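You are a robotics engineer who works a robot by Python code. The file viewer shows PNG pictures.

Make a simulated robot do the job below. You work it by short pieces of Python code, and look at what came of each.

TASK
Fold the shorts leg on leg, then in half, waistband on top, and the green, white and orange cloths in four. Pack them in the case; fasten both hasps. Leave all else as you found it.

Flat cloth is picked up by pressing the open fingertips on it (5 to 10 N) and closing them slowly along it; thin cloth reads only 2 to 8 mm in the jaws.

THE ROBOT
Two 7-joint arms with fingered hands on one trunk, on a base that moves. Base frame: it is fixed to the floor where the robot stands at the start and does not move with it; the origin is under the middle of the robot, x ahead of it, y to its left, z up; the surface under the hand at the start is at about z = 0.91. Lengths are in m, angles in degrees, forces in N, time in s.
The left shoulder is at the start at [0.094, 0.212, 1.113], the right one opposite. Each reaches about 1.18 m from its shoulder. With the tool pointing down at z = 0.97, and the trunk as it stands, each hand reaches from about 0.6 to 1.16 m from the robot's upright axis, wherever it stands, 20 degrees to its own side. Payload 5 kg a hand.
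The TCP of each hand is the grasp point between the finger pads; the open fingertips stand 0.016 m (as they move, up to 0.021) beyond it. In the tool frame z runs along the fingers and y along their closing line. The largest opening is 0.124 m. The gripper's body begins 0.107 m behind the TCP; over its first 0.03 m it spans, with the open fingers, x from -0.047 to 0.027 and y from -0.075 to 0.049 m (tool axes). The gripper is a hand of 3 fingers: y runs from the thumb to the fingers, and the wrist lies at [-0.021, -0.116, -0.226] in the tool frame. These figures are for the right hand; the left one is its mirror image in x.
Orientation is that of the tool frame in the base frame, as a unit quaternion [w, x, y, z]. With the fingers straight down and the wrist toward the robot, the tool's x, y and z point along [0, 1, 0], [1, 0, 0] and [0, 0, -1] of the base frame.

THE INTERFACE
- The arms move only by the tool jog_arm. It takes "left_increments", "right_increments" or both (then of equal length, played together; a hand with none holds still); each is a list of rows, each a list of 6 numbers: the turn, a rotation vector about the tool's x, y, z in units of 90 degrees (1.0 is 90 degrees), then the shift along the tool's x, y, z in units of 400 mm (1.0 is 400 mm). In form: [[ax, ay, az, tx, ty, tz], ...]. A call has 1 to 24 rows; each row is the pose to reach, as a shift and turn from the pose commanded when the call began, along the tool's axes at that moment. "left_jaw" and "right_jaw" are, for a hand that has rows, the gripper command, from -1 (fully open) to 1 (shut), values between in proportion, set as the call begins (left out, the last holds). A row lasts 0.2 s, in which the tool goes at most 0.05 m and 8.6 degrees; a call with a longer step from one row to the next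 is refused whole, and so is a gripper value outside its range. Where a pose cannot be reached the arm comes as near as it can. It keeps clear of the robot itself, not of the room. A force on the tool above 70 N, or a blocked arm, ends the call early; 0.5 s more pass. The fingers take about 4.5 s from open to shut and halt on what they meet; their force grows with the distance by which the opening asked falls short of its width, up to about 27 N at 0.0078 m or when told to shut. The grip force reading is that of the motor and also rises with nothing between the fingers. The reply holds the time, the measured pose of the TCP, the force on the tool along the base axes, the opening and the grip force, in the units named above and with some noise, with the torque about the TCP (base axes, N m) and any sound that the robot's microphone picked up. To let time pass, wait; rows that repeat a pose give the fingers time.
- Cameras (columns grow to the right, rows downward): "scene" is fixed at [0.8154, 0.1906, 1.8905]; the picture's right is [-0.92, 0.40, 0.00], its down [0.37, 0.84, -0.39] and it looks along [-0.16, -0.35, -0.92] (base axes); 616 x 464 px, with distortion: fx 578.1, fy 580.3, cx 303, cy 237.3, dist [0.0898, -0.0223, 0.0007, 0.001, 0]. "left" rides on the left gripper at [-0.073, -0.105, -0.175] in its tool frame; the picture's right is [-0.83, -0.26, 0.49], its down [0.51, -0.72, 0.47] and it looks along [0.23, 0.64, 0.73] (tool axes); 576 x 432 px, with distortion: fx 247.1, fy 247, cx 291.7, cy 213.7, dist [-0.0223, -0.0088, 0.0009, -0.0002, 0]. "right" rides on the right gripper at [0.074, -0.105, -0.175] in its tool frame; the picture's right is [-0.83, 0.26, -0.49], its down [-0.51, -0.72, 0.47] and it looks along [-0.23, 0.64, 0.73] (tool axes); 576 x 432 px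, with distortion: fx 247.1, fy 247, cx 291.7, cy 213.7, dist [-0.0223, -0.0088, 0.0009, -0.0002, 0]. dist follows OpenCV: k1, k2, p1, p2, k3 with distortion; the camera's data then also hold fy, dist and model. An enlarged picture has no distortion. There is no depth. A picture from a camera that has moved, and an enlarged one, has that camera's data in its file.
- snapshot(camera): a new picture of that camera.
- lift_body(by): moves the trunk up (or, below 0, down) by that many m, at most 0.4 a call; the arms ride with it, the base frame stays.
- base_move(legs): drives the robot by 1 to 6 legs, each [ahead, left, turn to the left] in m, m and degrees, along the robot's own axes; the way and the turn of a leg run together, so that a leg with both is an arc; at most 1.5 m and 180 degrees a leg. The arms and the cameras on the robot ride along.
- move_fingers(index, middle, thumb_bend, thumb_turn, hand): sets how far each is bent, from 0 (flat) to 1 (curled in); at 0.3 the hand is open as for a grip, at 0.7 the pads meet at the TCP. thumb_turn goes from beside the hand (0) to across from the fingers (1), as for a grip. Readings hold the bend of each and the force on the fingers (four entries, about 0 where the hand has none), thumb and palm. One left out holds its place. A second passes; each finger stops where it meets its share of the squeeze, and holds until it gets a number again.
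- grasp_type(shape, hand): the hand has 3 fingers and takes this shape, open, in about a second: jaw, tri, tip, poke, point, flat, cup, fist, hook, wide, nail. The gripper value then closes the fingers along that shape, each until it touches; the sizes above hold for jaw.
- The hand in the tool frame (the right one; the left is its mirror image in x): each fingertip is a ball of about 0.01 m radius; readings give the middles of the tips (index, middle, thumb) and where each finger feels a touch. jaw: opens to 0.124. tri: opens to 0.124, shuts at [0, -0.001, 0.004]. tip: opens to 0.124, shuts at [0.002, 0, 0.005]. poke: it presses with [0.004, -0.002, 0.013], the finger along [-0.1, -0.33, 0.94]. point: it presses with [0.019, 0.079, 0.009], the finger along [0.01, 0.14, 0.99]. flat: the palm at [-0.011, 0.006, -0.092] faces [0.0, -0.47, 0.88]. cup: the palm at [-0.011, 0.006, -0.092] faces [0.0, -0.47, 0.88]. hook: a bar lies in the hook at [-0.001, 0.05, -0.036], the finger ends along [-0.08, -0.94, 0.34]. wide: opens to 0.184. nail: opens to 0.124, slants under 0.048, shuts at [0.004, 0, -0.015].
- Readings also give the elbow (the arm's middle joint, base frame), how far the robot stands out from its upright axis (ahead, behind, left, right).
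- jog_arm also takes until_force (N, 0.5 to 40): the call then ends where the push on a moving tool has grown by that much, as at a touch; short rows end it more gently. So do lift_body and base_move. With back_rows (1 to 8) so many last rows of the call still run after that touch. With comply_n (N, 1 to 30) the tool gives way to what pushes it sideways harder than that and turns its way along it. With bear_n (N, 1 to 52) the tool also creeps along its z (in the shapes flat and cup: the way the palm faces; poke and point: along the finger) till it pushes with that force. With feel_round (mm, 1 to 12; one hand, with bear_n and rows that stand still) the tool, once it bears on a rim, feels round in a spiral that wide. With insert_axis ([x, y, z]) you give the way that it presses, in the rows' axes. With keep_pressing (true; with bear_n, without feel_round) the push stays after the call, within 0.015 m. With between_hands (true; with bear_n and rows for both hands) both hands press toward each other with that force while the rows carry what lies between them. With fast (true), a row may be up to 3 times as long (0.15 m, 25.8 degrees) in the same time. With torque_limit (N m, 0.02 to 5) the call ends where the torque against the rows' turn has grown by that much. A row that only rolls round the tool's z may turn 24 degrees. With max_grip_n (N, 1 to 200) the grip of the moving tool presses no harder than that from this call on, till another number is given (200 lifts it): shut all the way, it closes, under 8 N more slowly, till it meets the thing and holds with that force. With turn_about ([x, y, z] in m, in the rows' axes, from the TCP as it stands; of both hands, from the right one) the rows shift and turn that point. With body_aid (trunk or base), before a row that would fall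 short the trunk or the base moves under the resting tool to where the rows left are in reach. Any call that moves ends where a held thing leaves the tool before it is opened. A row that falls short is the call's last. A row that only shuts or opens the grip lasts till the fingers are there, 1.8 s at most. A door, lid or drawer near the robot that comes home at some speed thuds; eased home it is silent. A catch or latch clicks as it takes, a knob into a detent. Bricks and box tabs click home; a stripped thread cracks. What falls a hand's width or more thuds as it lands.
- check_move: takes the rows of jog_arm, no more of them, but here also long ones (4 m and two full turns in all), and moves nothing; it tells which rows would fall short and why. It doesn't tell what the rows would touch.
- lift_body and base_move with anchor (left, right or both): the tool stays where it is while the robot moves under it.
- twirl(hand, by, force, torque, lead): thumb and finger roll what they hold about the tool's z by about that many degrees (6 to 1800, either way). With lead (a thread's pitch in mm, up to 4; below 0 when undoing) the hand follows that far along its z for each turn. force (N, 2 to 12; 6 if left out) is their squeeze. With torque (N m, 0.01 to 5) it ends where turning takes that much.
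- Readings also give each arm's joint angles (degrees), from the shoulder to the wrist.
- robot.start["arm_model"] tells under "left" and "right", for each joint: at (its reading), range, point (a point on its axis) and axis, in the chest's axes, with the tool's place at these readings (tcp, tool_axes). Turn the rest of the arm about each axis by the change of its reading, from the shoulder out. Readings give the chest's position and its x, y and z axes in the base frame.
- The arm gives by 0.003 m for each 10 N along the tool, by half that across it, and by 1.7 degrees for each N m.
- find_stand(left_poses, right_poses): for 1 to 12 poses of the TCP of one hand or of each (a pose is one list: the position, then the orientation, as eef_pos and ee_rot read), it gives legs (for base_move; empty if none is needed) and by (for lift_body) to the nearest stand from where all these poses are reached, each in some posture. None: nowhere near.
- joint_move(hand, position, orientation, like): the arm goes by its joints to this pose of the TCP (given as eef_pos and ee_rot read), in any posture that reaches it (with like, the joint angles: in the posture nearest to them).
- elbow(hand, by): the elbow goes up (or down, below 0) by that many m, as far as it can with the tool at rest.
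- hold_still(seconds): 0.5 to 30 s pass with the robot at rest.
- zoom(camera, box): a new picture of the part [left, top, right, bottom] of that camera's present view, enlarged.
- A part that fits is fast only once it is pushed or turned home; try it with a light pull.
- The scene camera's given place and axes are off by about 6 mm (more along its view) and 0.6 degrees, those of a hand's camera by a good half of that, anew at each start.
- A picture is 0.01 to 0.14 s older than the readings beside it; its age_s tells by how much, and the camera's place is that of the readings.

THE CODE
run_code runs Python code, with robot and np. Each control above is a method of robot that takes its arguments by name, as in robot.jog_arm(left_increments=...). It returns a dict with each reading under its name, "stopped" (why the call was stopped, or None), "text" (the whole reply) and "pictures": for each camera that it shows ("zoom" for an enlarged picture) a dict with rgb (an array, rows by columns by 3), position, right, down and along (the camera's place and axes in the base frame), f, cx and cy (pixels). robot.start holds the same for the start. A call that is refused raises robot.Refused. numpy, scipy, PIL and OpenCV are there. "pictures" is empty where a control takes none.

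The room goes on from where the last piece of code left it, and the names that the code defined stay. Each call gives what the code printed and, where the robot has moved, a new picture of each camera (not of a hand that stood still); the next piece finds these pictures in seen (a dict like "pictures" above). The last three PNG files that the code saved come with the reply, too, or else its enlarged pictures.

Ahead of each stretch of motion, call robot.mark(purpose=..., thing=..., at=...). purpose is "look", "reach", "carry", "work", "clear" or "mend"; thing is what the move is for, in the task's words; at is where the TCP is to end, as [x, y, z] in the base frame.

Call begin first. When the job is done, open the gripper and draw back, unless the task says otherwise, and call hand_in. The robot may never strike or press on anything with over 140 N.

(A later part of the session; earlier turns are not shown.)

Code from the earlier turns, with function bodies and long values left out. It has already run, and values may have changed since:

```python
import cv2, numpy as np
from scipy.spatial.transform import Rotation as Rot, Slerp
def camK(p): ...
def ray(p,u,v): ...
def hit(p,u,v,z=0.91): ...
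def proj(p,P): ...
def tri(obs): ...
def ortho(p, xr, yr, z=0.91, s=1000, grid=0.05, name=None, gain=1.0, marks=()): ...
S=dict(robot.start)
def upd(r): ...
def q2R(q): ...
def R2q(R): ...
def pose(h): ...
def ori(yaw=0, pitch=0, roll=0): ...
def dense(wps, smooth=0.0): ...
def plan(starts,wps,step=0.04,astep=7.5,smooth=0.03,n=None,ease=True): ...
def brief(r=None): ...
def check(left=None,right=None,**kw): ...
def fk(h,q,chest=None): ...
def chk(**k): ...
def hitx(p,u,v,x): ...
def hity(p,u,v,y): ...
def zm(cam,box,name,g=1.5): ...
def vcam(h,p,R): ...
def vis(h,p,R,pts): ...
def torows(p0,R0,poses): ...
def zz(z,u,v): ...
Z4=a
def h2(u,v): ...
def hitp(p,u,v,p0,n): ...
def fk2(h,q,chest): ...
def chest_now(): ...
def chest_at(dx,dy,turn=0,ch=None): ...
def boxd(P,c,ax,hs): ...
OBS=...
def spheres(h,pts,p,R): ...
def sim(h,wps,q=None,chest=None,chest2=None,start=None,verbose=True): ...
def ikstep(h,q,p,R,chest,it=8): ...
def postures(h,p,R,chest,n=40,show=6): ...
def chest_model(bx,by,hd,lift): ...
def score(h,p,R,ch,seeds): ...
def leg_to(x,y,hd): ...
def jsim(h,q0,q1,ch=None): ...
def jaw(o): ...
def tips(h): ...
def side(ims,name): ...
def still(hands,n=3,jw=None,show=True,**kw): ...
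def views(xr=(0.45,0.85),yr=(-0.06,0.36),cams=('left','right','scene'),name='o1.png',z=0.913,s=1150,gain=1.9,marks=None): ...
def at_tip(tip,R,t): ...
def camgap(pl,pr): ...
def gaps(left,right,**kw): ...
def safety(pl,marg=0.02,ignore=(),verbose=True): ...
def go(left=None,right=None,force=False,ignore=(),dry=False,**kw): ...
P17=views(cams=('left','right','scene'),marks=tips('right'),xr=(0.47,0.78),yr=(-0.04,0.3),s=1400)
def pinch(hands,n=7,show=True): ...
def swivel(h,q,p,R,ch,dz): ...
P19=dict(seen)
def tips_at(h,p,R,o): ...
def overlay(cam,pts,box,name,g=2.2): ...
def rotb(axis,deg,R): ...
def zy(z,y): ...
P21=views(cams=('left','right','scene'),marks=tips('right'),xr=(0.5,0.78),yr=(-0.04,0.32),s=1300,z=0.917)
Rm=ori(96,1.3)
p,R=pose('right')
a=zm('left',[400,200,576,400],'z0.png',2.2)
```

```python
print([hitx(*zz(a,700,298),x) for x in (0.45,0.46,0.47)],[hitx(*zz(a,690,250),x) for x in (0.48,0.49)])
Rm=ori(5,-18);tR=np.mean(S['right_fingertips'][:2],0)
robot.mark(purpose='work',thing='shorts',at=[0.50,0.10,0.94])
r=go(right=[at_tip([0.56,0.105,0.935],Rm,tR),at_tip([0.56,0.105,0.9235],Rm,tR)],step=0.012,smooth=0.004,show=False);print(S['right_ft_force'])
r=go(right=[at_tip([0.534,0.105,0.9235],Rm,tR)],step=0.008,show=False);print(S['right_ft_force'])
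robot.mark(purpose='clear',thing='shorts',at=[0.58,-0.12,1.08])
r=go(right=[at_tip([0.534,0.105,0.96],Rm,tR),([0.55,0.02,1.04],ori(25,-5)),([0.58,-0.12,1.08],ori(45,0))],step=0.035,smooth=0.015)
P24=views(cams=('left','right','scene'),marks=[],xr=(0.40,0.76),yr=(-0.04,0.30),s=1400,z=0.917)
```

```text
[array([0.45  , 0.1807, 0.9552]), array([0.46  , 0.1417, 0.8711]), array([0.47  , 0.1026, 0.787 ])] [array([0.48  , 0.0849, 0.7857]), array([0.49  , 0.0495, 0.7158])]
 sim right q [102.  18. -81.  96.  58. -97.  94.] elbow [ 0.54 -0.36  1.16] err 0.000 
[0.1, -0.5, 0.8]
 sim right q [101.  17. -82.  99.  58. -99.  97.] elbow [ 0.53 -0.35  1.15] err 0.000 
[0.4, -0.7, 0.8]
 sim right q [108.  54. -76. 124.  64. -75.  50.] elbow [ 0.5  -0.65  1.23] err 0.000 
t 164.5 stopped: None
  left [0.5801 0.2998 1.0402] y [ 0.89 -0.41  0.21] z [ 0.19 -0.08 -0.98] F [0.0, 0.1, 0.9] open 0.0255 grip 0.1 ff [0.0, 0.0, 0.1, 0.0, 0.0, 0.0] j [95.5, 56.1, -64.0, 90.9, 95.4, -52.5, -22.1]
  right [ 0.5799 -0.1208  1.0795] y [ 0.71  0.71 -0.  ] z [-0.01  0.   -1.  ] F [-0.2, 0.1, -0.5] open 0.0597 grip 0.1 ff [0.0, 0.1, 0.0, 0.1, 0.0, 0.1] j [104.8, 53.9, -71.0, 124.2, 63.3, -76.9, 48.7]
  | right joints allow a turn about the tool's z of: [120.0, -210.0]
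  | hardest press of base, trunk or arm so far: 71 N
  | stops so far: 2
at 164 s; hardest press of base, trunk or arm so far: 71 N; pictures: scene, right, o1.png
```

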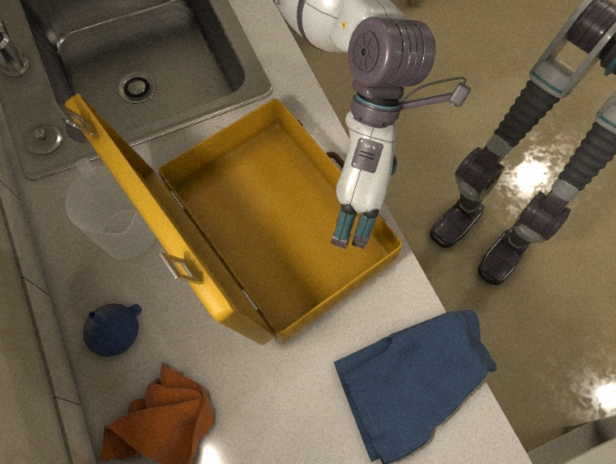

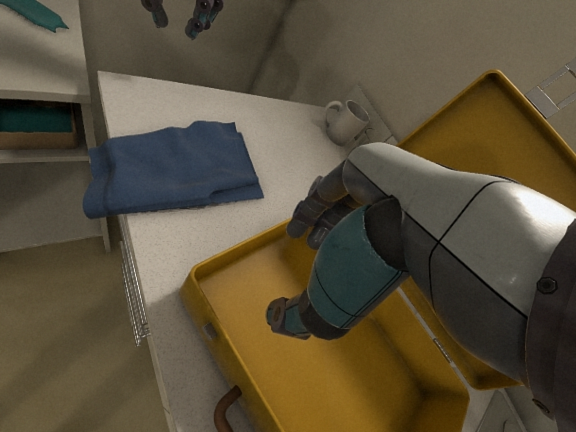

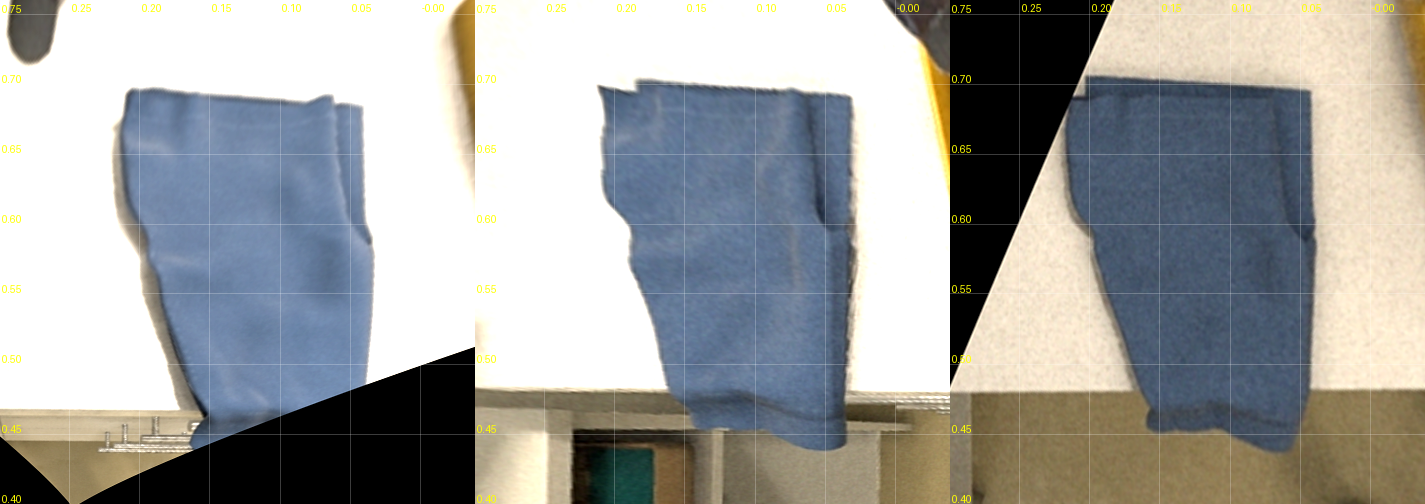

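```python
Rg=ori(0,48);pg=np.array([0.466,0.10,0.912])
path=[([0.47,0.2,1.02],ori(-10,30)),(pg-0.08*Rg[:,2],Rg),(pg,Rg),([0.57,0.1,1.03],ori(0,0)),([0.67,0.11,0.955],ori(0,-40))]
for dx,dy in [(0,0),(-0.06,0),(-0.05,-0.04)]:
    print(dx,dy);c2=chest_at(dx,dy,0)
    sim('left',path,chest=c2)
b=zm('right',[60,110,200,240],'z0.png',2.2)
```

```text
0 0
    left [0.47 0.2  1.02] q [ 76.  73. -60. 125.  45. -27.  35.] elbow [-0.15  0.41  1.17] err 0.000
    left [0.407 0.1   0.966] q [ 31.  63. -35. 139. -25. -35.  76.] elbow [-0.22  0.35  1.03] err 0.000
    left [0.466 0.1   0.912] q [ 36.  54. -40. 129. -26. -31.  73.] elbow [-0.18  0.32  0.97] err 0.000
    left [0.57 0.1  1.03] q [ 92.  42. -60. 111.  55. -79.  37.] elbow [0.1  0.36 1.12] err 0.000
    left [0.67  0.11  0.955] q [104.  14. -72.  56.  73. -98.  15.] elbow [0.29 0.21 1.17] err 0.000
   clear {'shelf': (0.027, 'elbow'), 'lowunit': (0.019, 'fore0'), 'counter': (0.058, 'fing'), 'lid': (0.082, 'cam')}
-0.06 0
    left [0.47 0.2  1.02] q [ 80.  65. -60. 118.  48. -30.  30.] elbow [-0.15  0.41  1.14] err 0.000
    left [0.407 0.1   0.966] q [ 38.  54. -36. 134. -15. -35.  64.] elbow [-0.23  0.33  0.97] err 0.000
    left [0.466 0.1   0.912] q [ 41.  46. -40. 123. -17. -30.  62.] elbow [-0.18  0.3   0.93] err 0.000
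    left [0.57 0.1  1.03] q [ 93.  35. -60. 102.  54. -78.  33.] elbow [0.09 0.33 1.12] err 0.000
    left [0.67  0.11  0.955] q [107.   2. -70.  31.  69. -95.   3.] elbow [0.28 0.12 1.2 ] err 0.000
   clear {'shelf': (0.031, 'elbow'), 'lowunit': (0.005, 'fore0'), 'counter': (0.058, 'fing'), 'lid': (0.082, 'cam')}
-0.05 -0.04
    left [0.47 0.2  1.02] q [ 80.  69. -61. 116.  56. -26.  23.] elbow [-0.16  0.37  1.16] err 0.000
    left [0.407 0.1   0.966] q [ 33.  57. -29. 132. -11. -29.  63.] elbow [-0.25  0.29  0.99] err 0.000
    left [0.466 0.1   0.912] q [ 38.  49. -35. 122. -13. -25.  60.] elbow [-0.2   0.26  0.94] err 0.000
    left [0.57 0.1  1.03] q [ 93.  39. -60. 101.  57. -76.  30.] elbow [0.07 0.31 1.13] err 0.000
    left [0.67  0.11  0.955] q [107.   5. -71.  32.  70. -95.   1.] elbow [0.28 0.11 1.2 ] err 0.000
   clear {'shelf': (0.069, 'elbow'), 'lowunit': (0.024, 'fore0'), 'counter': (0.058, 'fing'), 'lid': (0.082, 'cam')}
at 164 s; hardest press of base, trunk or arm so far: 71 N; pictures: z0.png
```

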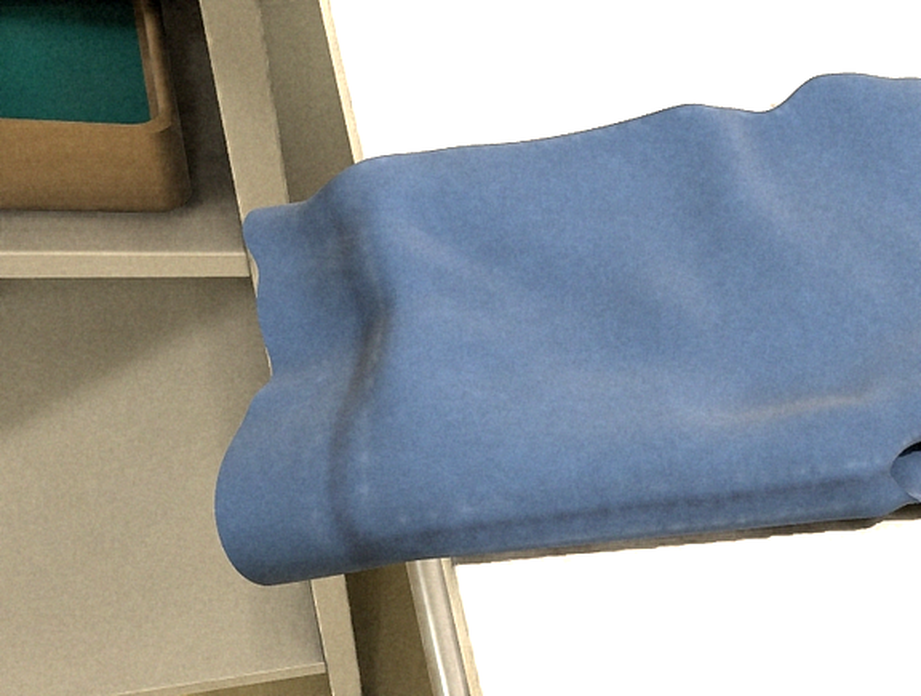

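```python
print(tri([(P24['right'],87,91),zz(Z4,495,483),(P19['right'],272,168)]))
for yaw,pit,dx in [(30,45,0),(20,45,-0.08),(10,45,-0.12),(25,45,-0.08)]:
    Rg=ori(yaw,pit);print(yaw,pit,dx);c2=chest_at(dx,0,0)
    q,_,_=sim('right',[pose('right')],chest2=c2,verbose=False)
    sim('right',[([0.47,-0.02,1.04],ori(yaw,30)),(pg-0.08*Rg[:,2],Rg),(pg,Rg),([0.57,0.1,1.03],rotb([0,1,0],45,Rg)),([0.67,0.11,0.955],rotb([0,1,0],85,Rg))],q=q,chest=c2)
```

```text
(array([0.4726, 0.6658, 0.6142]), [0.031215140224836898, 0.03056354522160848, 0.027948126906528887])
30 45 0
    right [ 0.47 -0.02  1.04] q [ 95.  37. -84. 141.   7. -99.  85.] elbow [ 0.53 -0.52  1.12] err 0.000
    right [0.417 0.072 0.969] q [  87.   22.  -97.  130.  -25. -103.   88.] elbow [ 0.5  -0.41  1.04] err 0.000
    right [0.466 0.1   0.912] q [ 84.  23. -97. 120. -27. -94.  91.] elbow [ 0.49 -0.42  1.02] err 0.000
    right [0.57 0.1  1.03] q [ 92.  29. -66. 112.  38. -81.  83.] elbow [ 0.53 -0.46  1.1 ] err 0.000
    right [0.67  0.11  0.955] q [ 90.  23. -59.  74.  77. -77.  62.] elbow [ 0.52 -0.41  1.08] err 0.000
   clear {'counter': (0.022, 'elbow'), 'case': (0.012, 'elbow'), 'lid': (0.006, 'wrist')}
20 45 -0.08
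    right [ 0.47 -0.02  1.04] q [  96.   37.  -82.  132.    8. -100.   86.] elbow [ 0.45 -0.52  1.13] err 0.000
    right [0.413 0.081 0.969] q [  89.   21.  -94.  122.  -20. -106.   91.] elbow [ 0.43 -0.4   1.05] err 0.000
    right [0.466 0.1   0.912] q [ 86.  22. -94. 112. -23. -96.  94.] elbow [ 0.41 -0.41  1.03] err 0.000
    right [0.57 0.1  1.03] q [ 94.  25. -65. 100.  38. -86.  78.] elbow [ 0.45 -0.43  1.11] err 0.000
    right [0.67  0.11  0.955] q [ 97.  13. -57.  50.  72. -85.  52.] elbow [ 0.44 -0.33  1.13] err 0.000
   clear {'counter': (0.051, 'elbow'), 'case': (0.065, 'hand1'), 'lid': (0.012, 'wrist')}
10 45 -0.12
    right [ 0.47 -0.02  1.04] q [  98.   34.  -83.  126.    9. -106.   90.] elbow [ 0.42 -0.49  1.14] err 0.000
    right [0.41  0.09  0.969] q [  91.   17.  -94.  114.  -17. -112.   94.] elbow [ 0.39 -0.36  1.06] err 0.000
    right [0.466 0.1   0.912] q [  87.   18.  -93.  106.  -20. -102.   96.] elbow [ 0.37 -0.38  1.04] err 0.000
    right [0.57 0.1  1.03] q [ 95.  20. -63.  91.  34. -94.  75.] elbow [ 0.41 -0.38  1.12] err 0.000
    right [0.67  0.11  0.955] q [105.   1. -54.  23.  63. -89.  41.] elbow [ 0.38 -0.23  1.19] err 0.000
   clear {'counter': (0.057, 'fing'), 'case': (0.081, 'hand1'), 'lid': (0.032, 'wrist')}
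25 45 -0.08
    right [ 0.47 -0.02  1.04] q [ 95.  39. -81. 133.   8. -94.  83.] elbow [ 0.44 -0.54  1.13] err 0.000
    right [0.415 0.076 0.969] q [ 87.  24. -92. 124. -22. -99.  88.] elbow [ 0.42 -0.43  1.04] err 0.000
    right [0.466 0.1   0.912] q [ 84.  24. -92. 114. -24. -89.  92.] elbow [ 0.41 -0.43  1.02] err 0.000
    right [0.57 0.1  1.03] q [ 95.  28. -66. 101.  40. -80.  77.] elbow [ 0.45 -0.45  1.12] err 0.000
    right [0.67  0.11  0.955] q [ 96.  16. -58.  53.  76. -81.  51.] elbow [ 0.45 -0.35  1.12] err 0.000
   clear {'counter': (0.047, 'elbow'), 'case': (0.056, 'hand1'), 'lid': (0.007, 'wrist')}
at 164 s; hardest press of base, trunk or arm so far: 71 N; pictures: none, as the robot has not moved
```

```python
X,e=tri([(P17['right'],371,115),(P21['right'],296,57),zz(Z4,550,393)]);print(X,e)
for z in (X[2],0.85):
    print(z,hit(P24['right'],2,88,z),hit(P24['right'],87,91,z),hit(*zz(Z4,57,258),z),hit(*zz(Z4,495,483),z),hit(P19['right'],272,168,z),hit(P17['right'],125,5,z))
for pit in (40,45):
  for lift in (0.15,0.22):
    Rg=ori(-3,pit);print(pit,lift)
    cp,cR=chest_now();hd=Rot.from_euler('z',24,degrees=True).as_matrix()
    c2=(cp+[0,0,lift-0.15]-hd@np.array([0.25*(lift-0.15),0,0]),hd@Rot.from_euler('y',25.5-70*(lift-0.15),degrees=True).as_matrix())
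    q,_,_=sim('left',[pose('left')],chest2=c2,verbose=False)
    sim('left',[([0.5,0.17,1.02],ori(-10,25)),(pg-0.08*Rg[:,2],Rg),(pg,Rg),([0.57,0.1,1.03],ori(0,0)),([0.67,0.11,0.955],ori(0,-40))],q=q,chest=c2)
```

```text
[0.4601 0.8558 0.8267] [0.011207936174461032, 0.00249899735360676, 0.008726335355048919]
0.8267396147906281 [0.343  0.3573 0.8267] [0.4679 0.3644 0.8267] [-0.1461  0.3602  0.8267] [0.4595 0.3576 0.8267] [0.5367 0.44   0.8267] [0.0092 0.354  0.8267]
0.85 [0.349 0.33  0.85 ] [0.4671 0.3368 0.85  ] [-0.1155  0.3231  0.85  ] [0.461  0.3207 0.85  ] [0.5415 0.4126 0.85  ] [0.0511 0.3256 0.85  ]
40 0.15
    left [0.5  0.17 1.02] q [ 81.  66. -61. 124.  48. -38.  33.] elbow [-0.09  0.41  1.15] err 0.000
    left [0.415 0.103 0.973] q [ 47.  68. -47. 140.  -7. -37.  71.] elbow [-0.19  0.38  1.08] err 0.000
    left [0.466 0.1   0.912] q [ 48.  59. -50. 130. -11. -34.  68.] elbow [-0.15  0.36  1.02] err 0.000
    left [0.57 0.1  1.03] q [ 94.  43. -63. 111.  56. -77.  39.] elbow [0.1  0.36 1.14] err 0.000
    left [0.67  0.11  0.955] q [105.  15. -74.  56.  75. -97.  15.] elbow [0.29 0.21 1.18] err 0.000
   clear {'shelf': (0.03, 'elbow'), 'lowunit': (0.061, 'fore1'), 'counter': (0.058, 'fing'), 'lid': (0.082, 'cam')}
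40 0.22
    left [0.5  0.17 1.02] q [ 70.  63. -61. 119.  42. -33.  33.] elbow [-0.1   0.4   1.18] err 0.000
    left [0.415 0.103 0.973] q [ 31.  60. -39. 132. -11. -31.  64.] elbow [-0.21  0.34  1.08] err 0.000
    left [0.466 0.1   0.912] q [ 33.  52. -43. 122. -13. -27.  61.] elbow [-0.17  0.31  1.03] err 0.000
    left [0.57 0.1  1.03] q [ 82.  41. -62. 108.  50. -73.  36.] elbow [0.08 0.34 1.16] err 0.000
    left [0.67  0.11  0.955] q [ 95.  11. -72.  48.  69. -93.  10.] elbow [0.29 0.18 1.21] err 0.000
   clear {'shelf': (0.043, 'elbow'), 'lowunit': (0.07, 'fore0'), 'counter': (0.058, 'fing'), 'lid': (0.082, 'cam')}
45 0.15
    left [0.5  0.17 1.02] q [ 81.  66. -61. 124.  48. -38.  33.] elbow [-0.09  0.41  1.15] err 0.000
    left [0.41  0.103 0.969] q [ 38.  67. -40. 139. -19. -33.  76.] elbow [-0.21  0.37  1.06] err 0.000
    left [0.466 0.1   0.912] q [ 41.  57. -44. 129. -20. -30.  72.] elbow [-0.16  0.34  1.  ] err 0.000
    left [0.57 0.1  1.03] q [ 94.  43. -63. 111.  56. -77.  39.] elbow [0.1  0.36 1.14] err 0.000
    left [0.67  0.11  0.955] q [105.  15. -74.  56.  75. -97.  15.] elbow [0.29 0.21 1.18] err 0.000
   clear {'shelf': (0.03, 'elbow'), 'lowunit': (0.039, 'fore0'), 'counter': (0.058, 'fing'), 'lid': (0.082, 'cam')}
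45 0.22
    left [0.5  0.17 1.02] q [ 70.  63. -61. 119.  42. -33.  33.] elbow [-0.1   0.4   1.18] err 0.000
    left [0.41  0.103 0.969] q [ 21.  56. -31. 131. -19. -25.  65.] elbow [-0.24  0.31  1.05] err 0.000
    left [0.466 0.1   0.912] q [ 27.  48. -36. 121. -20. -22.  63.] elbow [-0.19  0.28  1.  ] err 0.000
    left [0.57 0.1  1.03] q [ 82.  41. -62. 108.  50. -73.  36.] elbow [0.08 0.34 1.16] err 0.000
    left [0.67  0.11  0.955] q [ 95.  11. -72.  48.  69. -93.  10.] elbow [0.29 0.18 1.21] err 0.000
   clear {'shelf': (0.043, 'elbow'), 'lowunit': (0.051, 'fore0'), 'counter': (0.058, 'fing'), 'lid': (0.082, 'cam')}
at 164 s; hardest press of base, trunk or arm so far: 71 N; pictures: none, as the robot has not moved
```

```python
OBS['lowunit']=(np.array([0.165,0.56,0.43]),np.eye(3),np.array([0.305,0.24,0.43]))
Rg=ori(0,44);pg=np.array([0.466,0.10,0.912])
robot.mark(purpose='reach',thing='waistband of the shorts',at=[float(v) for v in pg])
r=go(left=[([0.53,0.16,1.01],ori(-8,22)),(pg-0.085*Rg[:,2],Rg),(pg-0.055*Rg[:,2],Rg)],lj=jaw(0.06),step=0.03,smooth=0.02)
print(S['left_elbow'])
T=tips_at('left',pg,Rg,0.06)+[pg]
a=overlay('left',T,[240,170,460,390],'z0.png');b=overlay('right',T,[20,90,200,260],'z1.png')
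```

```text
sim left q [ 45.  64. -49. 137. -21. -39.  78.] elbow [-0.18  0.37  1.05] err 0.000 
t 167.4 stopped: None
  left [0.4279 0.0998 0.9512] y [ 0.72 -0.    0.69] z [ 0.69  0.   -0.72] F [-0.2, 0.1, 1.0] open 0.0582 grip 0.0 ff [0.1, 0.0, 0.1, 0.1, 0.1, 0.0] j [45.1, 64.5, -49.0, 137.3, -20.2, -39.2, 77.3]
  right [ 0.5799 -0.1207  1.0793] y [ 0.71  0.7  -0.  ] z [-0.01  0.   -1.  ] F [-0.1, -0.1, -0.8] open 0.0597 grip 0.1 ff [0.0, 0.0, 0.1, 0.1, 0.1, 0.0] j [104.8, 53.8, -71.0, 124.2, 63.3, -77.1, 48.8]
  | left joints allow a turn about the tool's z of: [50.0, -140.0]
  | hardest press of base, trunk or arm so far: 71 N
  | stops so far: 2
[-0.178, 0.3701, 1.0501]
at 167 s; hardest press of base, trunk or arm so far: 71 N; pictures: scene, left, z0.png, z1.png
```

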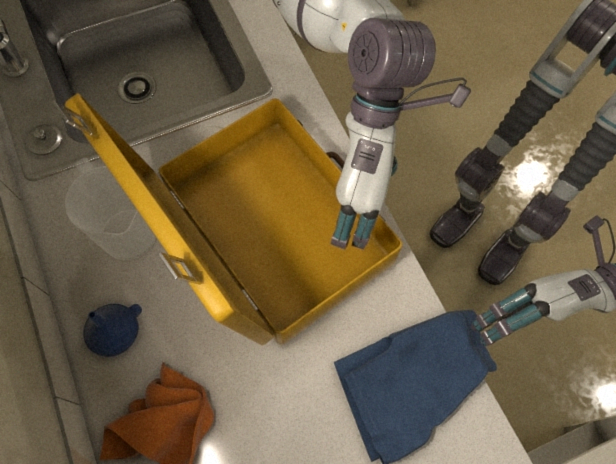

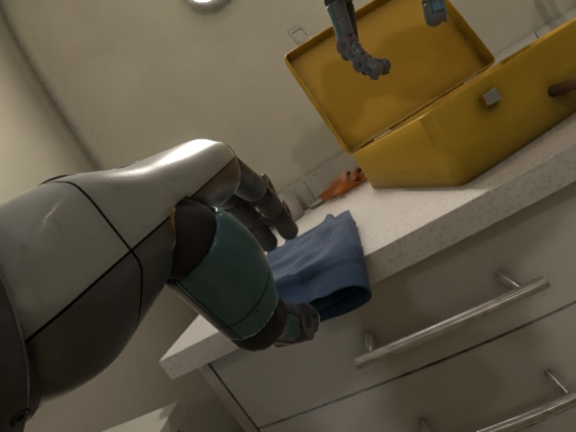

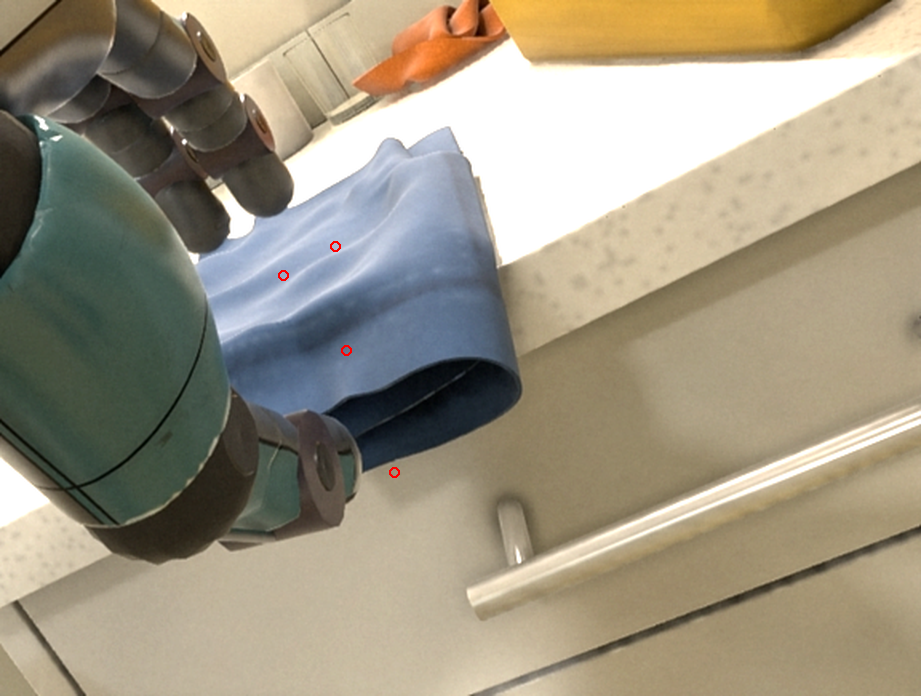

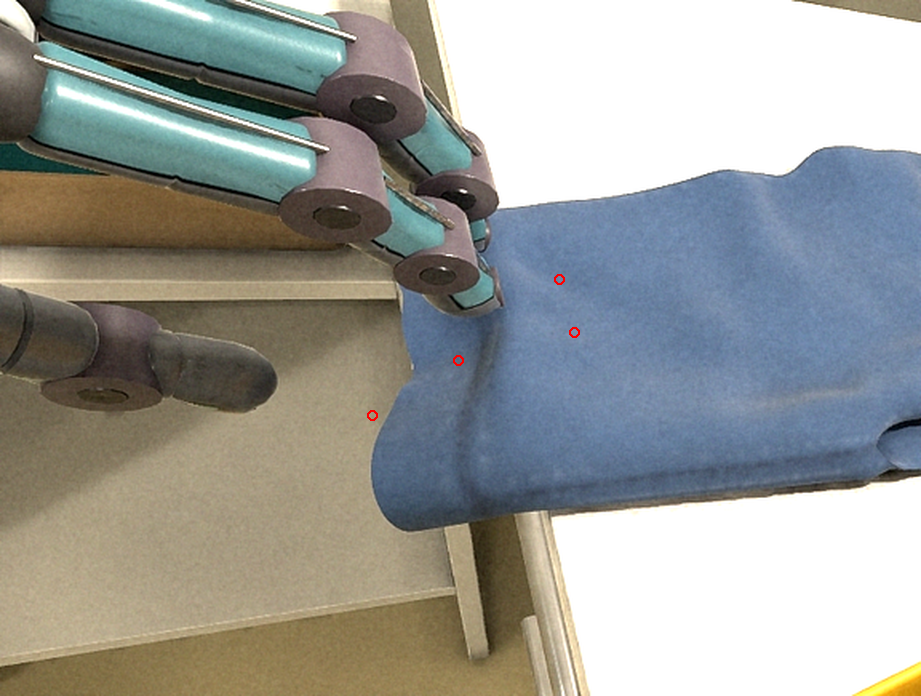

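```python
print('counter edge',hit(*zz(a,500,268),0.91),hit(*zz(a,900,62),0.91),hit(*zz(a,5,528),0.91))
print('fold end',tri([zz(a,521,385),zz(b,400,528)]),'top edge',tri([zz(a,385,388),zz(b,410,372)]))
for y in (0.08,0.09,0.10): print('bottom edge',hity(*zz(a,400,461),y))
```

```text
counter edge [0.4727 0.0431 0.91  ] [ 0.4712 -0.0831  0.91  ] [0.4707 0.2568 0.91  ]
fold end (array([0.4418, 0.0524, 0.8875]), [0.0012640629074264019, 0.001264062907426481]) top edge (array([0.4523, 0.0957, 0.9037]), [0.004930106459952276, 0.00493010645995228])
bottom edge [0.3916 0.08   0.9122]
bottom edge [0.4209 0.09   0.8951]
bottom edge [0.4501 0.1    0.8781]
at 167 s; hardest press of base, trunk or arm so far: 71 N; pictures: none, as the robot has not moved
```

```python
print('handle',[hitx(*zz(a,480,600),x) for x in (0.455,0.465,0.475)])
Rg=ori(0,54)
r=go(left=[([0.44,0.098,0.915],ori(0,51)),([0.462,0.098,0.899],Rg),([0.484,0.098,0.899],Rg)],lj=jaw(0.075),step=0.012,smooth=0.008,ignore=('counter',))
print(tips('left'),S['left_elbow'])
a=overlay('left',tips('left'),[240,170,460,390],'z0.png');b=overlay('right',tips('left'),[20,90,200,260],'z1.png')
```

```text
handle [array([0.455 , 0.1048, 0.8195]), array([0.465 , 0.1083, 0.8112]), array([0.475 , 0.1119, 0.8029])]
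 sim left q [ 36.  51. -43. 125. -46. -28.  88.] elbow [-0.17  0.31  0.95] err 0.000 {('lowunit', 'elbow'): 0.011}
Traceback (most recent call last):
  File "code85", line 4, in <module>
    r=go(left=[([0.44,0.098,0.915],ori(0,51)),([0.462,0.098,0.899],Rg),([0.484,0.098,0.899],Rg)],lj=jaw(0.075),step=0.012,smooth=0.008,ignore=('counter',))
  File "code44", line 29, in go
    if not ok and not force: raise RuntimeError('not moved: clearance check failed')
                             ^^^^^^^^^^^^^^^^^^^^^^^^^^^^^^^^^^^^^^^^^^^^^^^^^^^^^^^
RuntimeError: not moved: clearance check failed
at 167 s; hardest press of base, trunk or arm so far: 71 N; pictures: none, as the robot has not moved
```

```python
Rg=ori(-4,49);tT=np.array([0,-0.0475,0.003])
wl=[at_tip([0.415,0.099,0.875],ori(-3,47),tT),at_tip([0.438,0.099,0.86],Rg,tT),at_tip([0.459,0.099,0.86],Rg,tT)]
print(wl[-1][0],tips_at('left',*wl[-1],0.075))
r=go(left=wl,lj=jaw(0.075),step=0.012,smooth=0.008,ignore=('counter',))
print(tips('left'),S['left_elbow'])
a=overlay('left',tips('left'),[240,170,460,390],'z0.png');b=overlay('right',tips('left'),[20,90,200,260],'z1.png')
```

```text
[0.4878 0.097  0.8978] [array([0.5221, 0.0866, 0.9304]), array([0.5237, 0.1095, 0.9304]), array([0.4594, 0.099 , 0.8597])]
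 sim left q [ 42.  55. -47. 125. -33. -26.  82.] elbow [-0.15  0.33  0.98] err 0.000 
t 169.7 stopped: None
  left [0.4876 0.097  0.8982] y [ 0.66 -0.04  0.75] z [ 0.75 -0.05 -0.66] F [-0.1, -0.1, 1.0] open 0.0738 grip 0.2 ff [0.1, 0.1, 0.0, 0.1, 0.0, 0.0] j [42.4, 55.0, -47.5, 124.4, -32.9, -26.7, 82.2]
  right [ 0.5798 -0.1208  1.0792] y [ 0.71  0.7  -0.  ] z [-0.01  0.   -1.  ] F [0.0, 0.1, -0.8] open 0.0597 grip 0.0 ff [0.0, 0.0, 0.0, 0.1, 0.1, 0.0] j [104.6, 53.8, -71.2, 124.1, 63.2, -76.9, 48.8]
  | left joints allow a turn about the tool's z of: [280.0, -160.0]
  | hardest press of base, trunk or arm so far: 71 N
  | stops so far: 2
[array([0.522 , 0.0859, 0.93  ]), array([0.523 , 0.1108, 0.9302]), array([0.4578, 0.1001, 0.8602])] [-0.151, 0.335, 0.9839]
at 170 s; hardest press of base, trunk or arm so far: 71 N; pictures: scene, left, z0.png, z1.png
```

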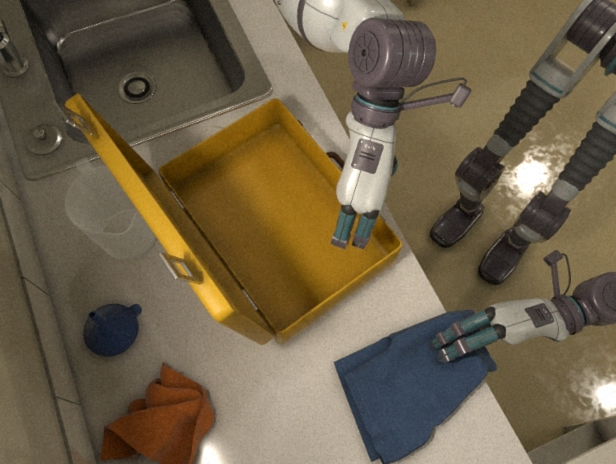

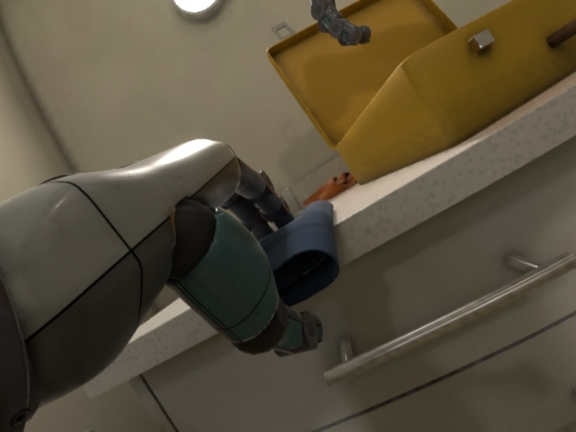

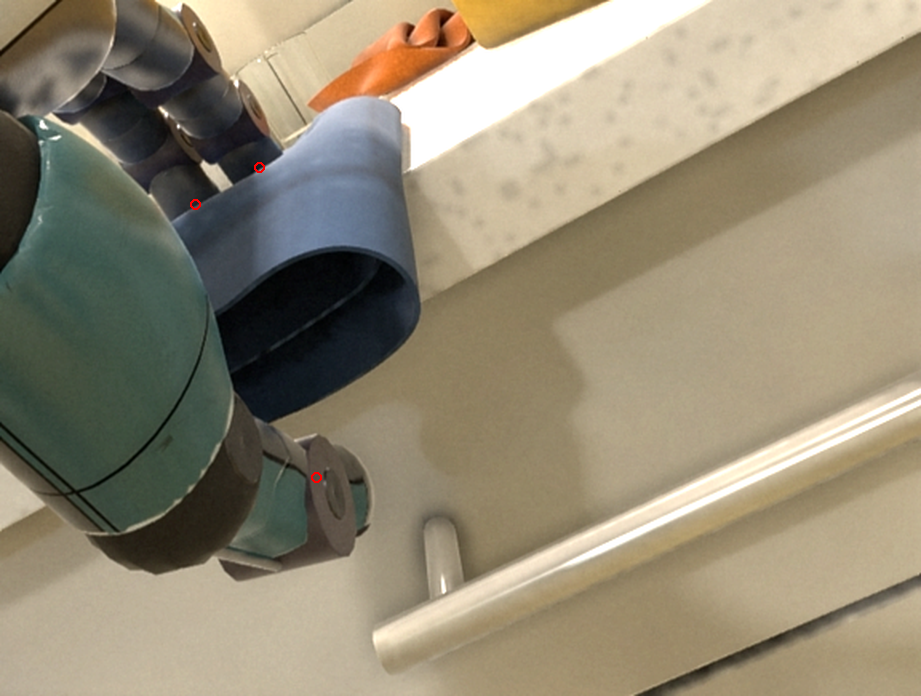

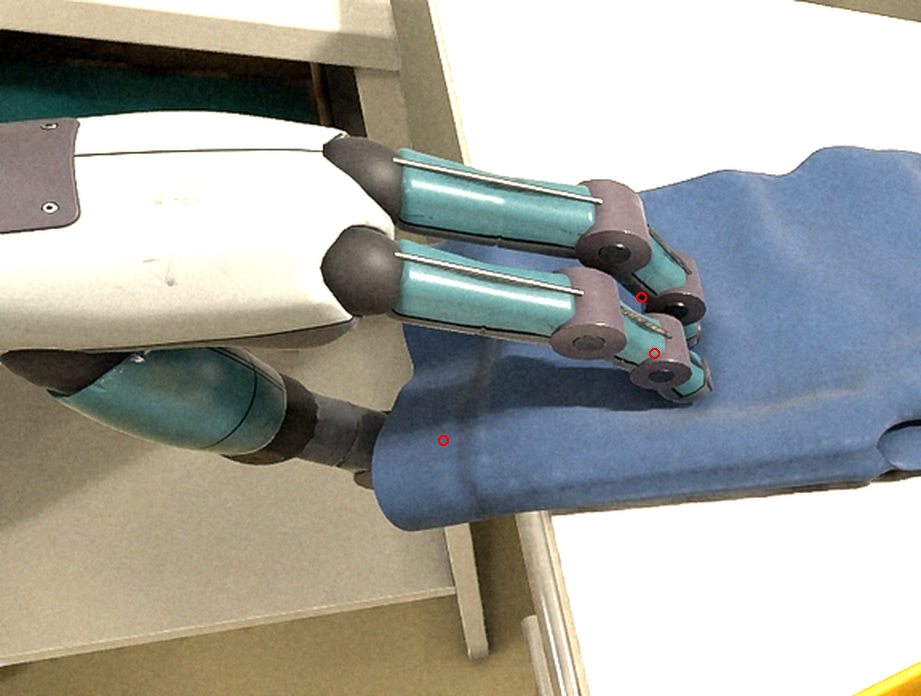

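```python
robot.mark(purpose='work',thing='shorts',at=[0.461,0.097,0.917])
r=go(left=[([0.474,0.097,0.9135],Rg),([0.461,0.097,0.918],Rg)],lj=1,n=13,ease=False,smooth=0.004,ignore=('counter',),show=False)
r=still(['left'],n=2)
a=overlay('left',tips('left'),[220,170,440,390],'z0.png');b=overlay('right',tips('left'),[20,90,200,260],'z1.png')
```

```text
sim left q [ 40.  58. -45. 129. -32. -28.  83.] elbow [-0.17  0.34  1.  ] err 0.000 
t 173.7 stopped: None
  left [0.4609 0.0974 0.9199] y [ 0.65 -0.05  0.76] z [ 0.76 -0.05 -0.65] F [0.9, 0.9, 7.1] open 0.0 grip 26.8 ff [0.1, 0.1, 0.0, 0.0, 0.0, 0.1] j [40.1, 58.6, -45.6, 128.7, -33.5, -27.4, 83.7]
  right [ 0.5796 -0.1208  1.0792] y [ 0.71  0.7  -0.  ] z [-0.01  0.   -1.  ] F [0.3, -0.2, -0.8] open 0.0597 grip 0.0 ff [0.1, 0.1, 0.0, 0.1, 0.1, 0.1] j [104.5, 53.9, -71.2, 124.1, 63.2, -76.9, 48.8]
  | left joints allow a turn about the tool's z of: [270.0, -150.0]
  | hardest press of base, trunk or arm so far: 71 N
  | stops so far: 2
at 174 s; hardest press of base, trunk or arm so far: 71 N; pictures: scene, left, z0.png, z1.png
```

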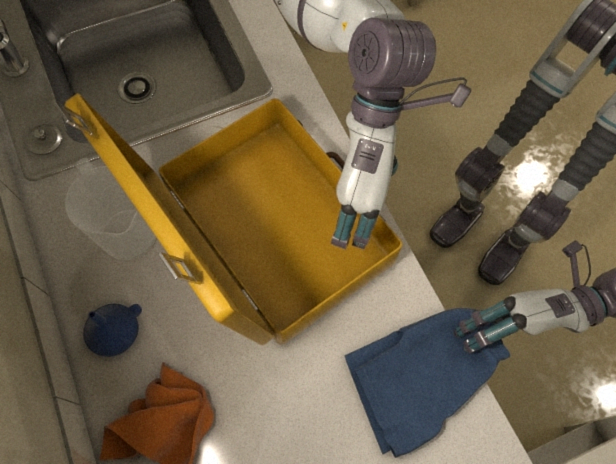

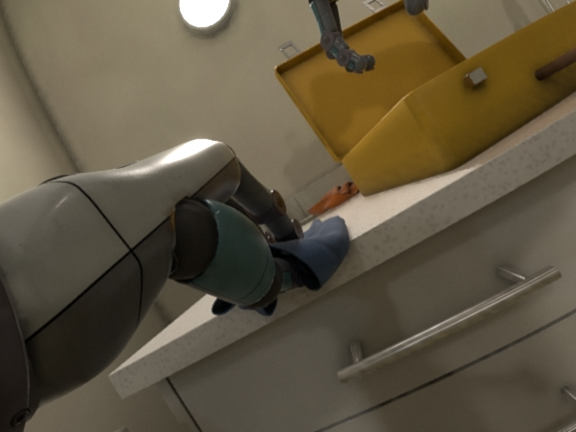

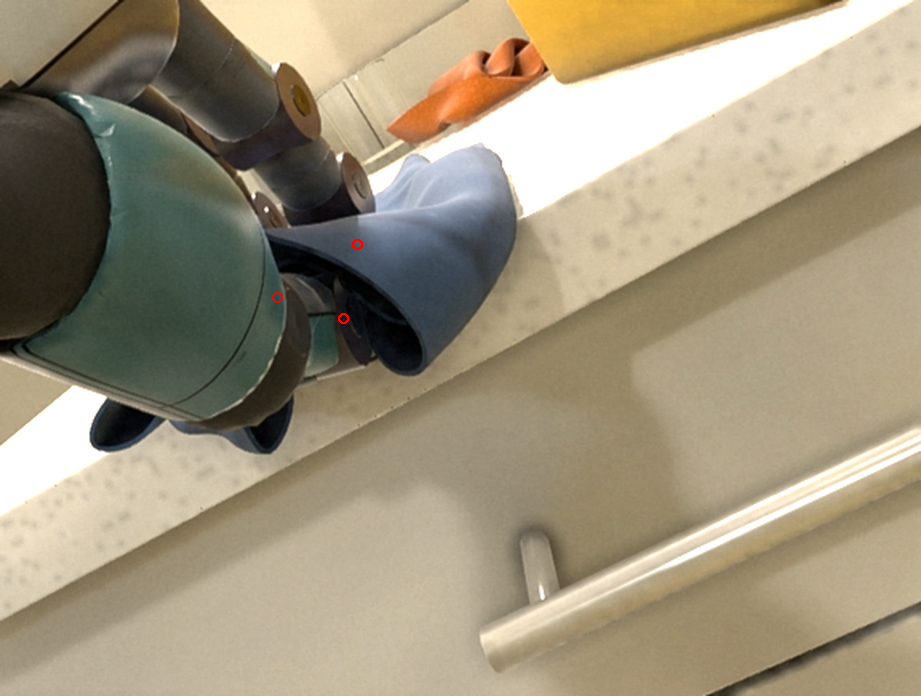

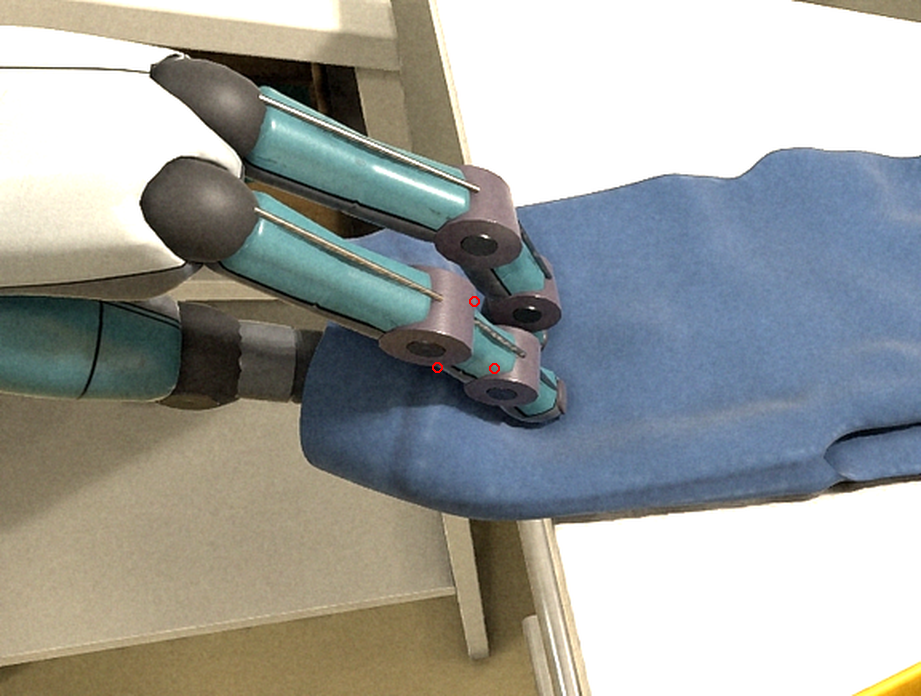

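```python
Y=[0,1,0]
robot.mark(purpose='work',thing='shorts',at=[0.61,0.097,0.955])
r=go(left=[([0.465,0.097,0.945],rotb(Y,8,Rg)),([0.50,0.097,0.982],rotb(Y,30,Rg)),([0.555,0.097,0.992],rotb(Y,60,Rg)),([0.603,0.097,0.962],rotb(Y,88,Rg))],step=0.02,astep=6.5,smooth=0.015,ignore=('counter',))
b=overlay('right',tips('left'),[90,70,290,250],'z1.png');d=zm('scene',[310,300,490,464],'z0.png',1.9)
```

```text
sim left q [105.  25. -78.  74.  83. -94.  24.] elbow [0.24 0.28 1.18] err 0.000 
t 177.4 stopped: None
  left [0.6024 0.0974 0.9596] y [ 0.78 -0.05 -0.63] z [-0.63 -0.05 -0.78] F [-0.2, 0.4, 0.1] open 0.0 grip 27.2 ff [0.1, 0.0, 0.0, 0.0, 0.0, 0.0] j [103.0, 24.6, -75.9, 73.9, 81.2, -95.5, 23.4]
  right [ 0.5791 -0.1204  1.0796] y [ 0.71  0.7  -0.  ] z [-0. -0. -1.] F [0.0, -0.3, -0.6] open 0.0597 grip 0.1 ff [0.1, 0.0, 0.1, 0.1, 0.1, 0.0] j [104.6, 53.8, -71.2, 124.1, 63.2, -76.9, 48.8]
  | left joints allow a turn about the tool's z of: [80.0, -110.0]
  | hardest press of base, trunk or arm so far: 71 N
  | stops so far: 2
at 178 s; hardest press of base, trunk or arm so far: 71 N; pictures: scene, left, z1.png, z0.png
```

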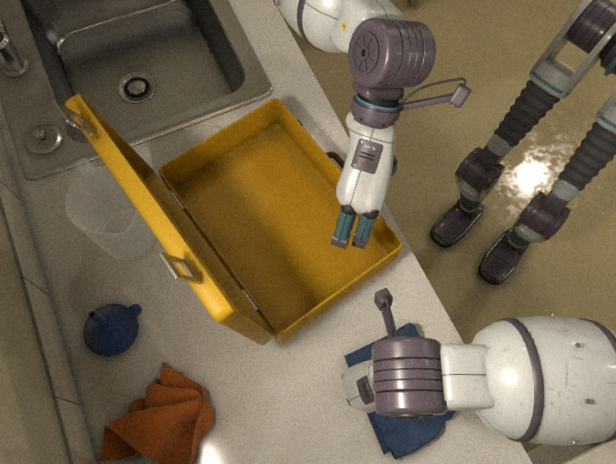

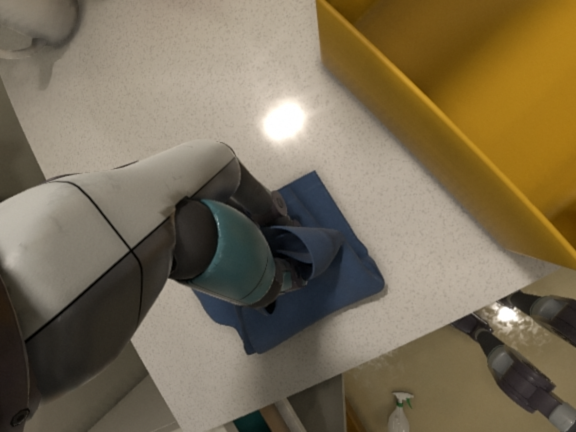

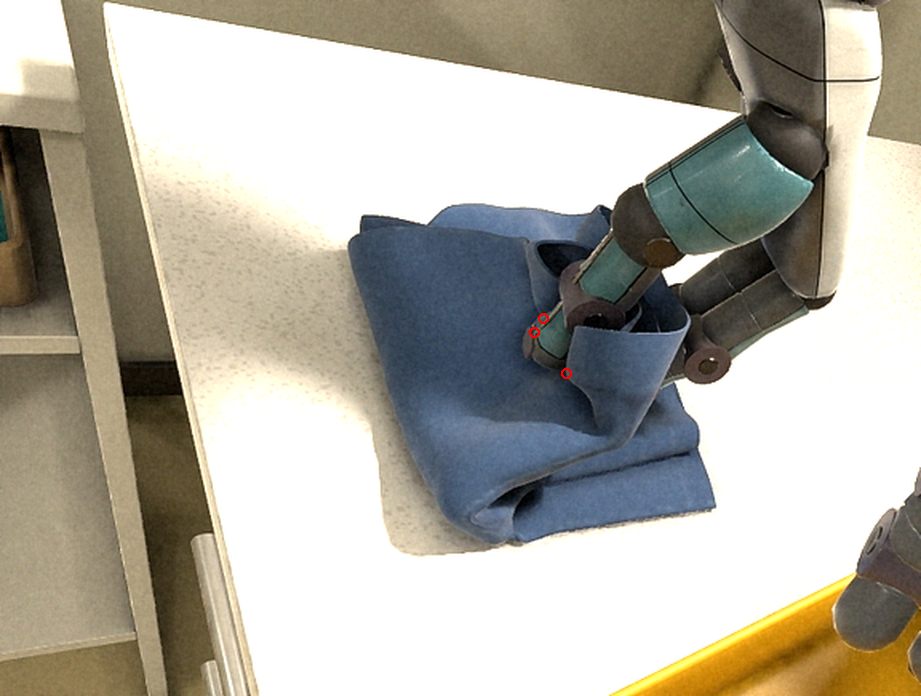

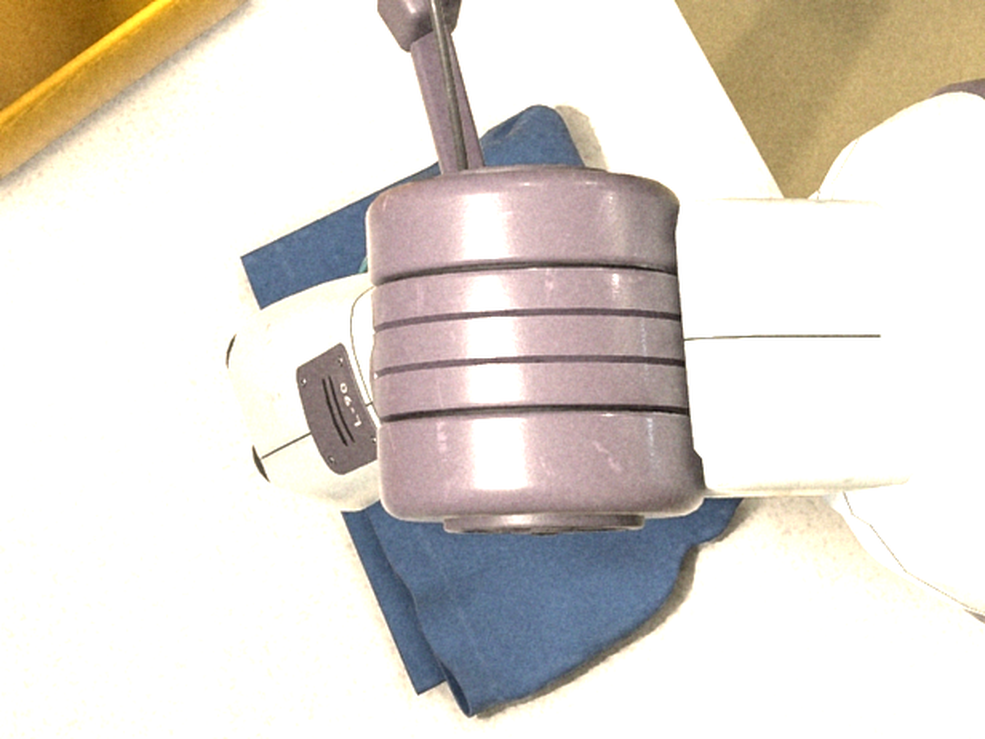

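```python
print('hem',hit(seen['left'],315,171,0.913),hit(*zz(d,241,258),0.913),hit(*zz(d,418,692),0.913),hit(*zz(d,468,712),0.92))
print('fold',hit(seen['left'],384,283,0.922),hit(seen['left'],255,352,0.922),hit(*zz(d,560,112),0.925),hit(*zz(b,350,245),0.925),hit(*zz(b,440,510),0.925))
print('waist tip',tri([(seen['left'],310,278),zz(b,578,332)]),hity(*zz(b,690,325),0.07))
```

```text
hem [0.6658 0.0352 0.913 ] [0.6738 0.0408 0.913 ] [0.6819 0.2012 0.913 ] [0.6701 0.2138 0.92  ]
fold [0.5368 0.035  0.922 ] [0.5349 0.1891 0.922 ] [0.5439 0.0414 0.925 ] [0.5481 0.1707 0.925 ] [0.5499 0.0393 0.925 ]
waist tip (array([0.5945, 0.0745, 0.992 ]), [0.004858585234817814, 0.004858585234817902]) [0.6421 0.07   0.9953]
at 178 s; hardest press of base, trunk or arm so far: 71 N; pictures: none, as the robot has not moved
```

```python
Re=rotb(Y,90,Rg)
r=go(left=[([0.617,0.097,0.948],Re)],step=0.008,show=False);print(S['left_ft_force'])
robot.mark(purpose='clear',thing='shorts',at=[0.69,0.10,1.0])
r=go(left=[([0.622,0.097,0.95],Re)],n=5,lj=jaw(0.025),show=False)
r=go(left=[([0.665,0.097,0.955],rotb(Y,75,Rg)),([0.69,0.10,0.975],rotb(Y,65,Rg)),([0.66,0.2,1.04],ori(-10,0))],step=0.015,astep=5,smooth=0.012)
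b=zm('right',[90,70,290,250],'z1.png',2.2);d=zm('scene',[310,300,490,464],'z0.png',1.9)
```

```text
sim left q [104.  22. -78.  68.  83. -95.  21.] elbow [0.25 0.26 1.18] err 0.000 
[-0.2, 0.5, 0.1]
 sim left q [104.  21. -79.  67.  83. -95.  21.] elbow [0.26 0.26 1.18] err 0.000 
 sim left q [102.  40. -69.  88.  72. -65.  11.] elbow [0.13 0.36 1.18] err 0.000 
t 184.1 stopped: None
  left [0.6601 0.1999 1.0394] y [ 0.99 -0.17 -0.  ] z [-0. -0. -1.] F [-0.1, 0.1, 0.3] open 0.0234 grip 0.2 ff [0.0, 0.0, 0.1, 0.1, 0.1, 0.0] j [100.8, 40.1, -67.2, 87.9, 71.5, -66.4, 11.3]
  right [ 0.5797 -0.1207  1.079 ] y [ 0.71  0.7  -0.  ] z [-0.01  0.   -1.  ] F [0.0, -0.1, -0.8] open 0.0597 grip 0.1 ff [0.0, 0.0, 0.0, 0.0, 0.1, 0.0] j [104.6, 53.9, -71.1, 124.1, 63.2, -76.9, 48.8]
  | left joints allow a turn about the tool's z of: [120.0, -180.0]
  | hardest press of base, trunk or arm so far: 71 N
  | stops so far: 2
at 184 s; hardest press of base, trunk or arm so far: 71 N; pictures: scene, left, z1.png, z0.png
```

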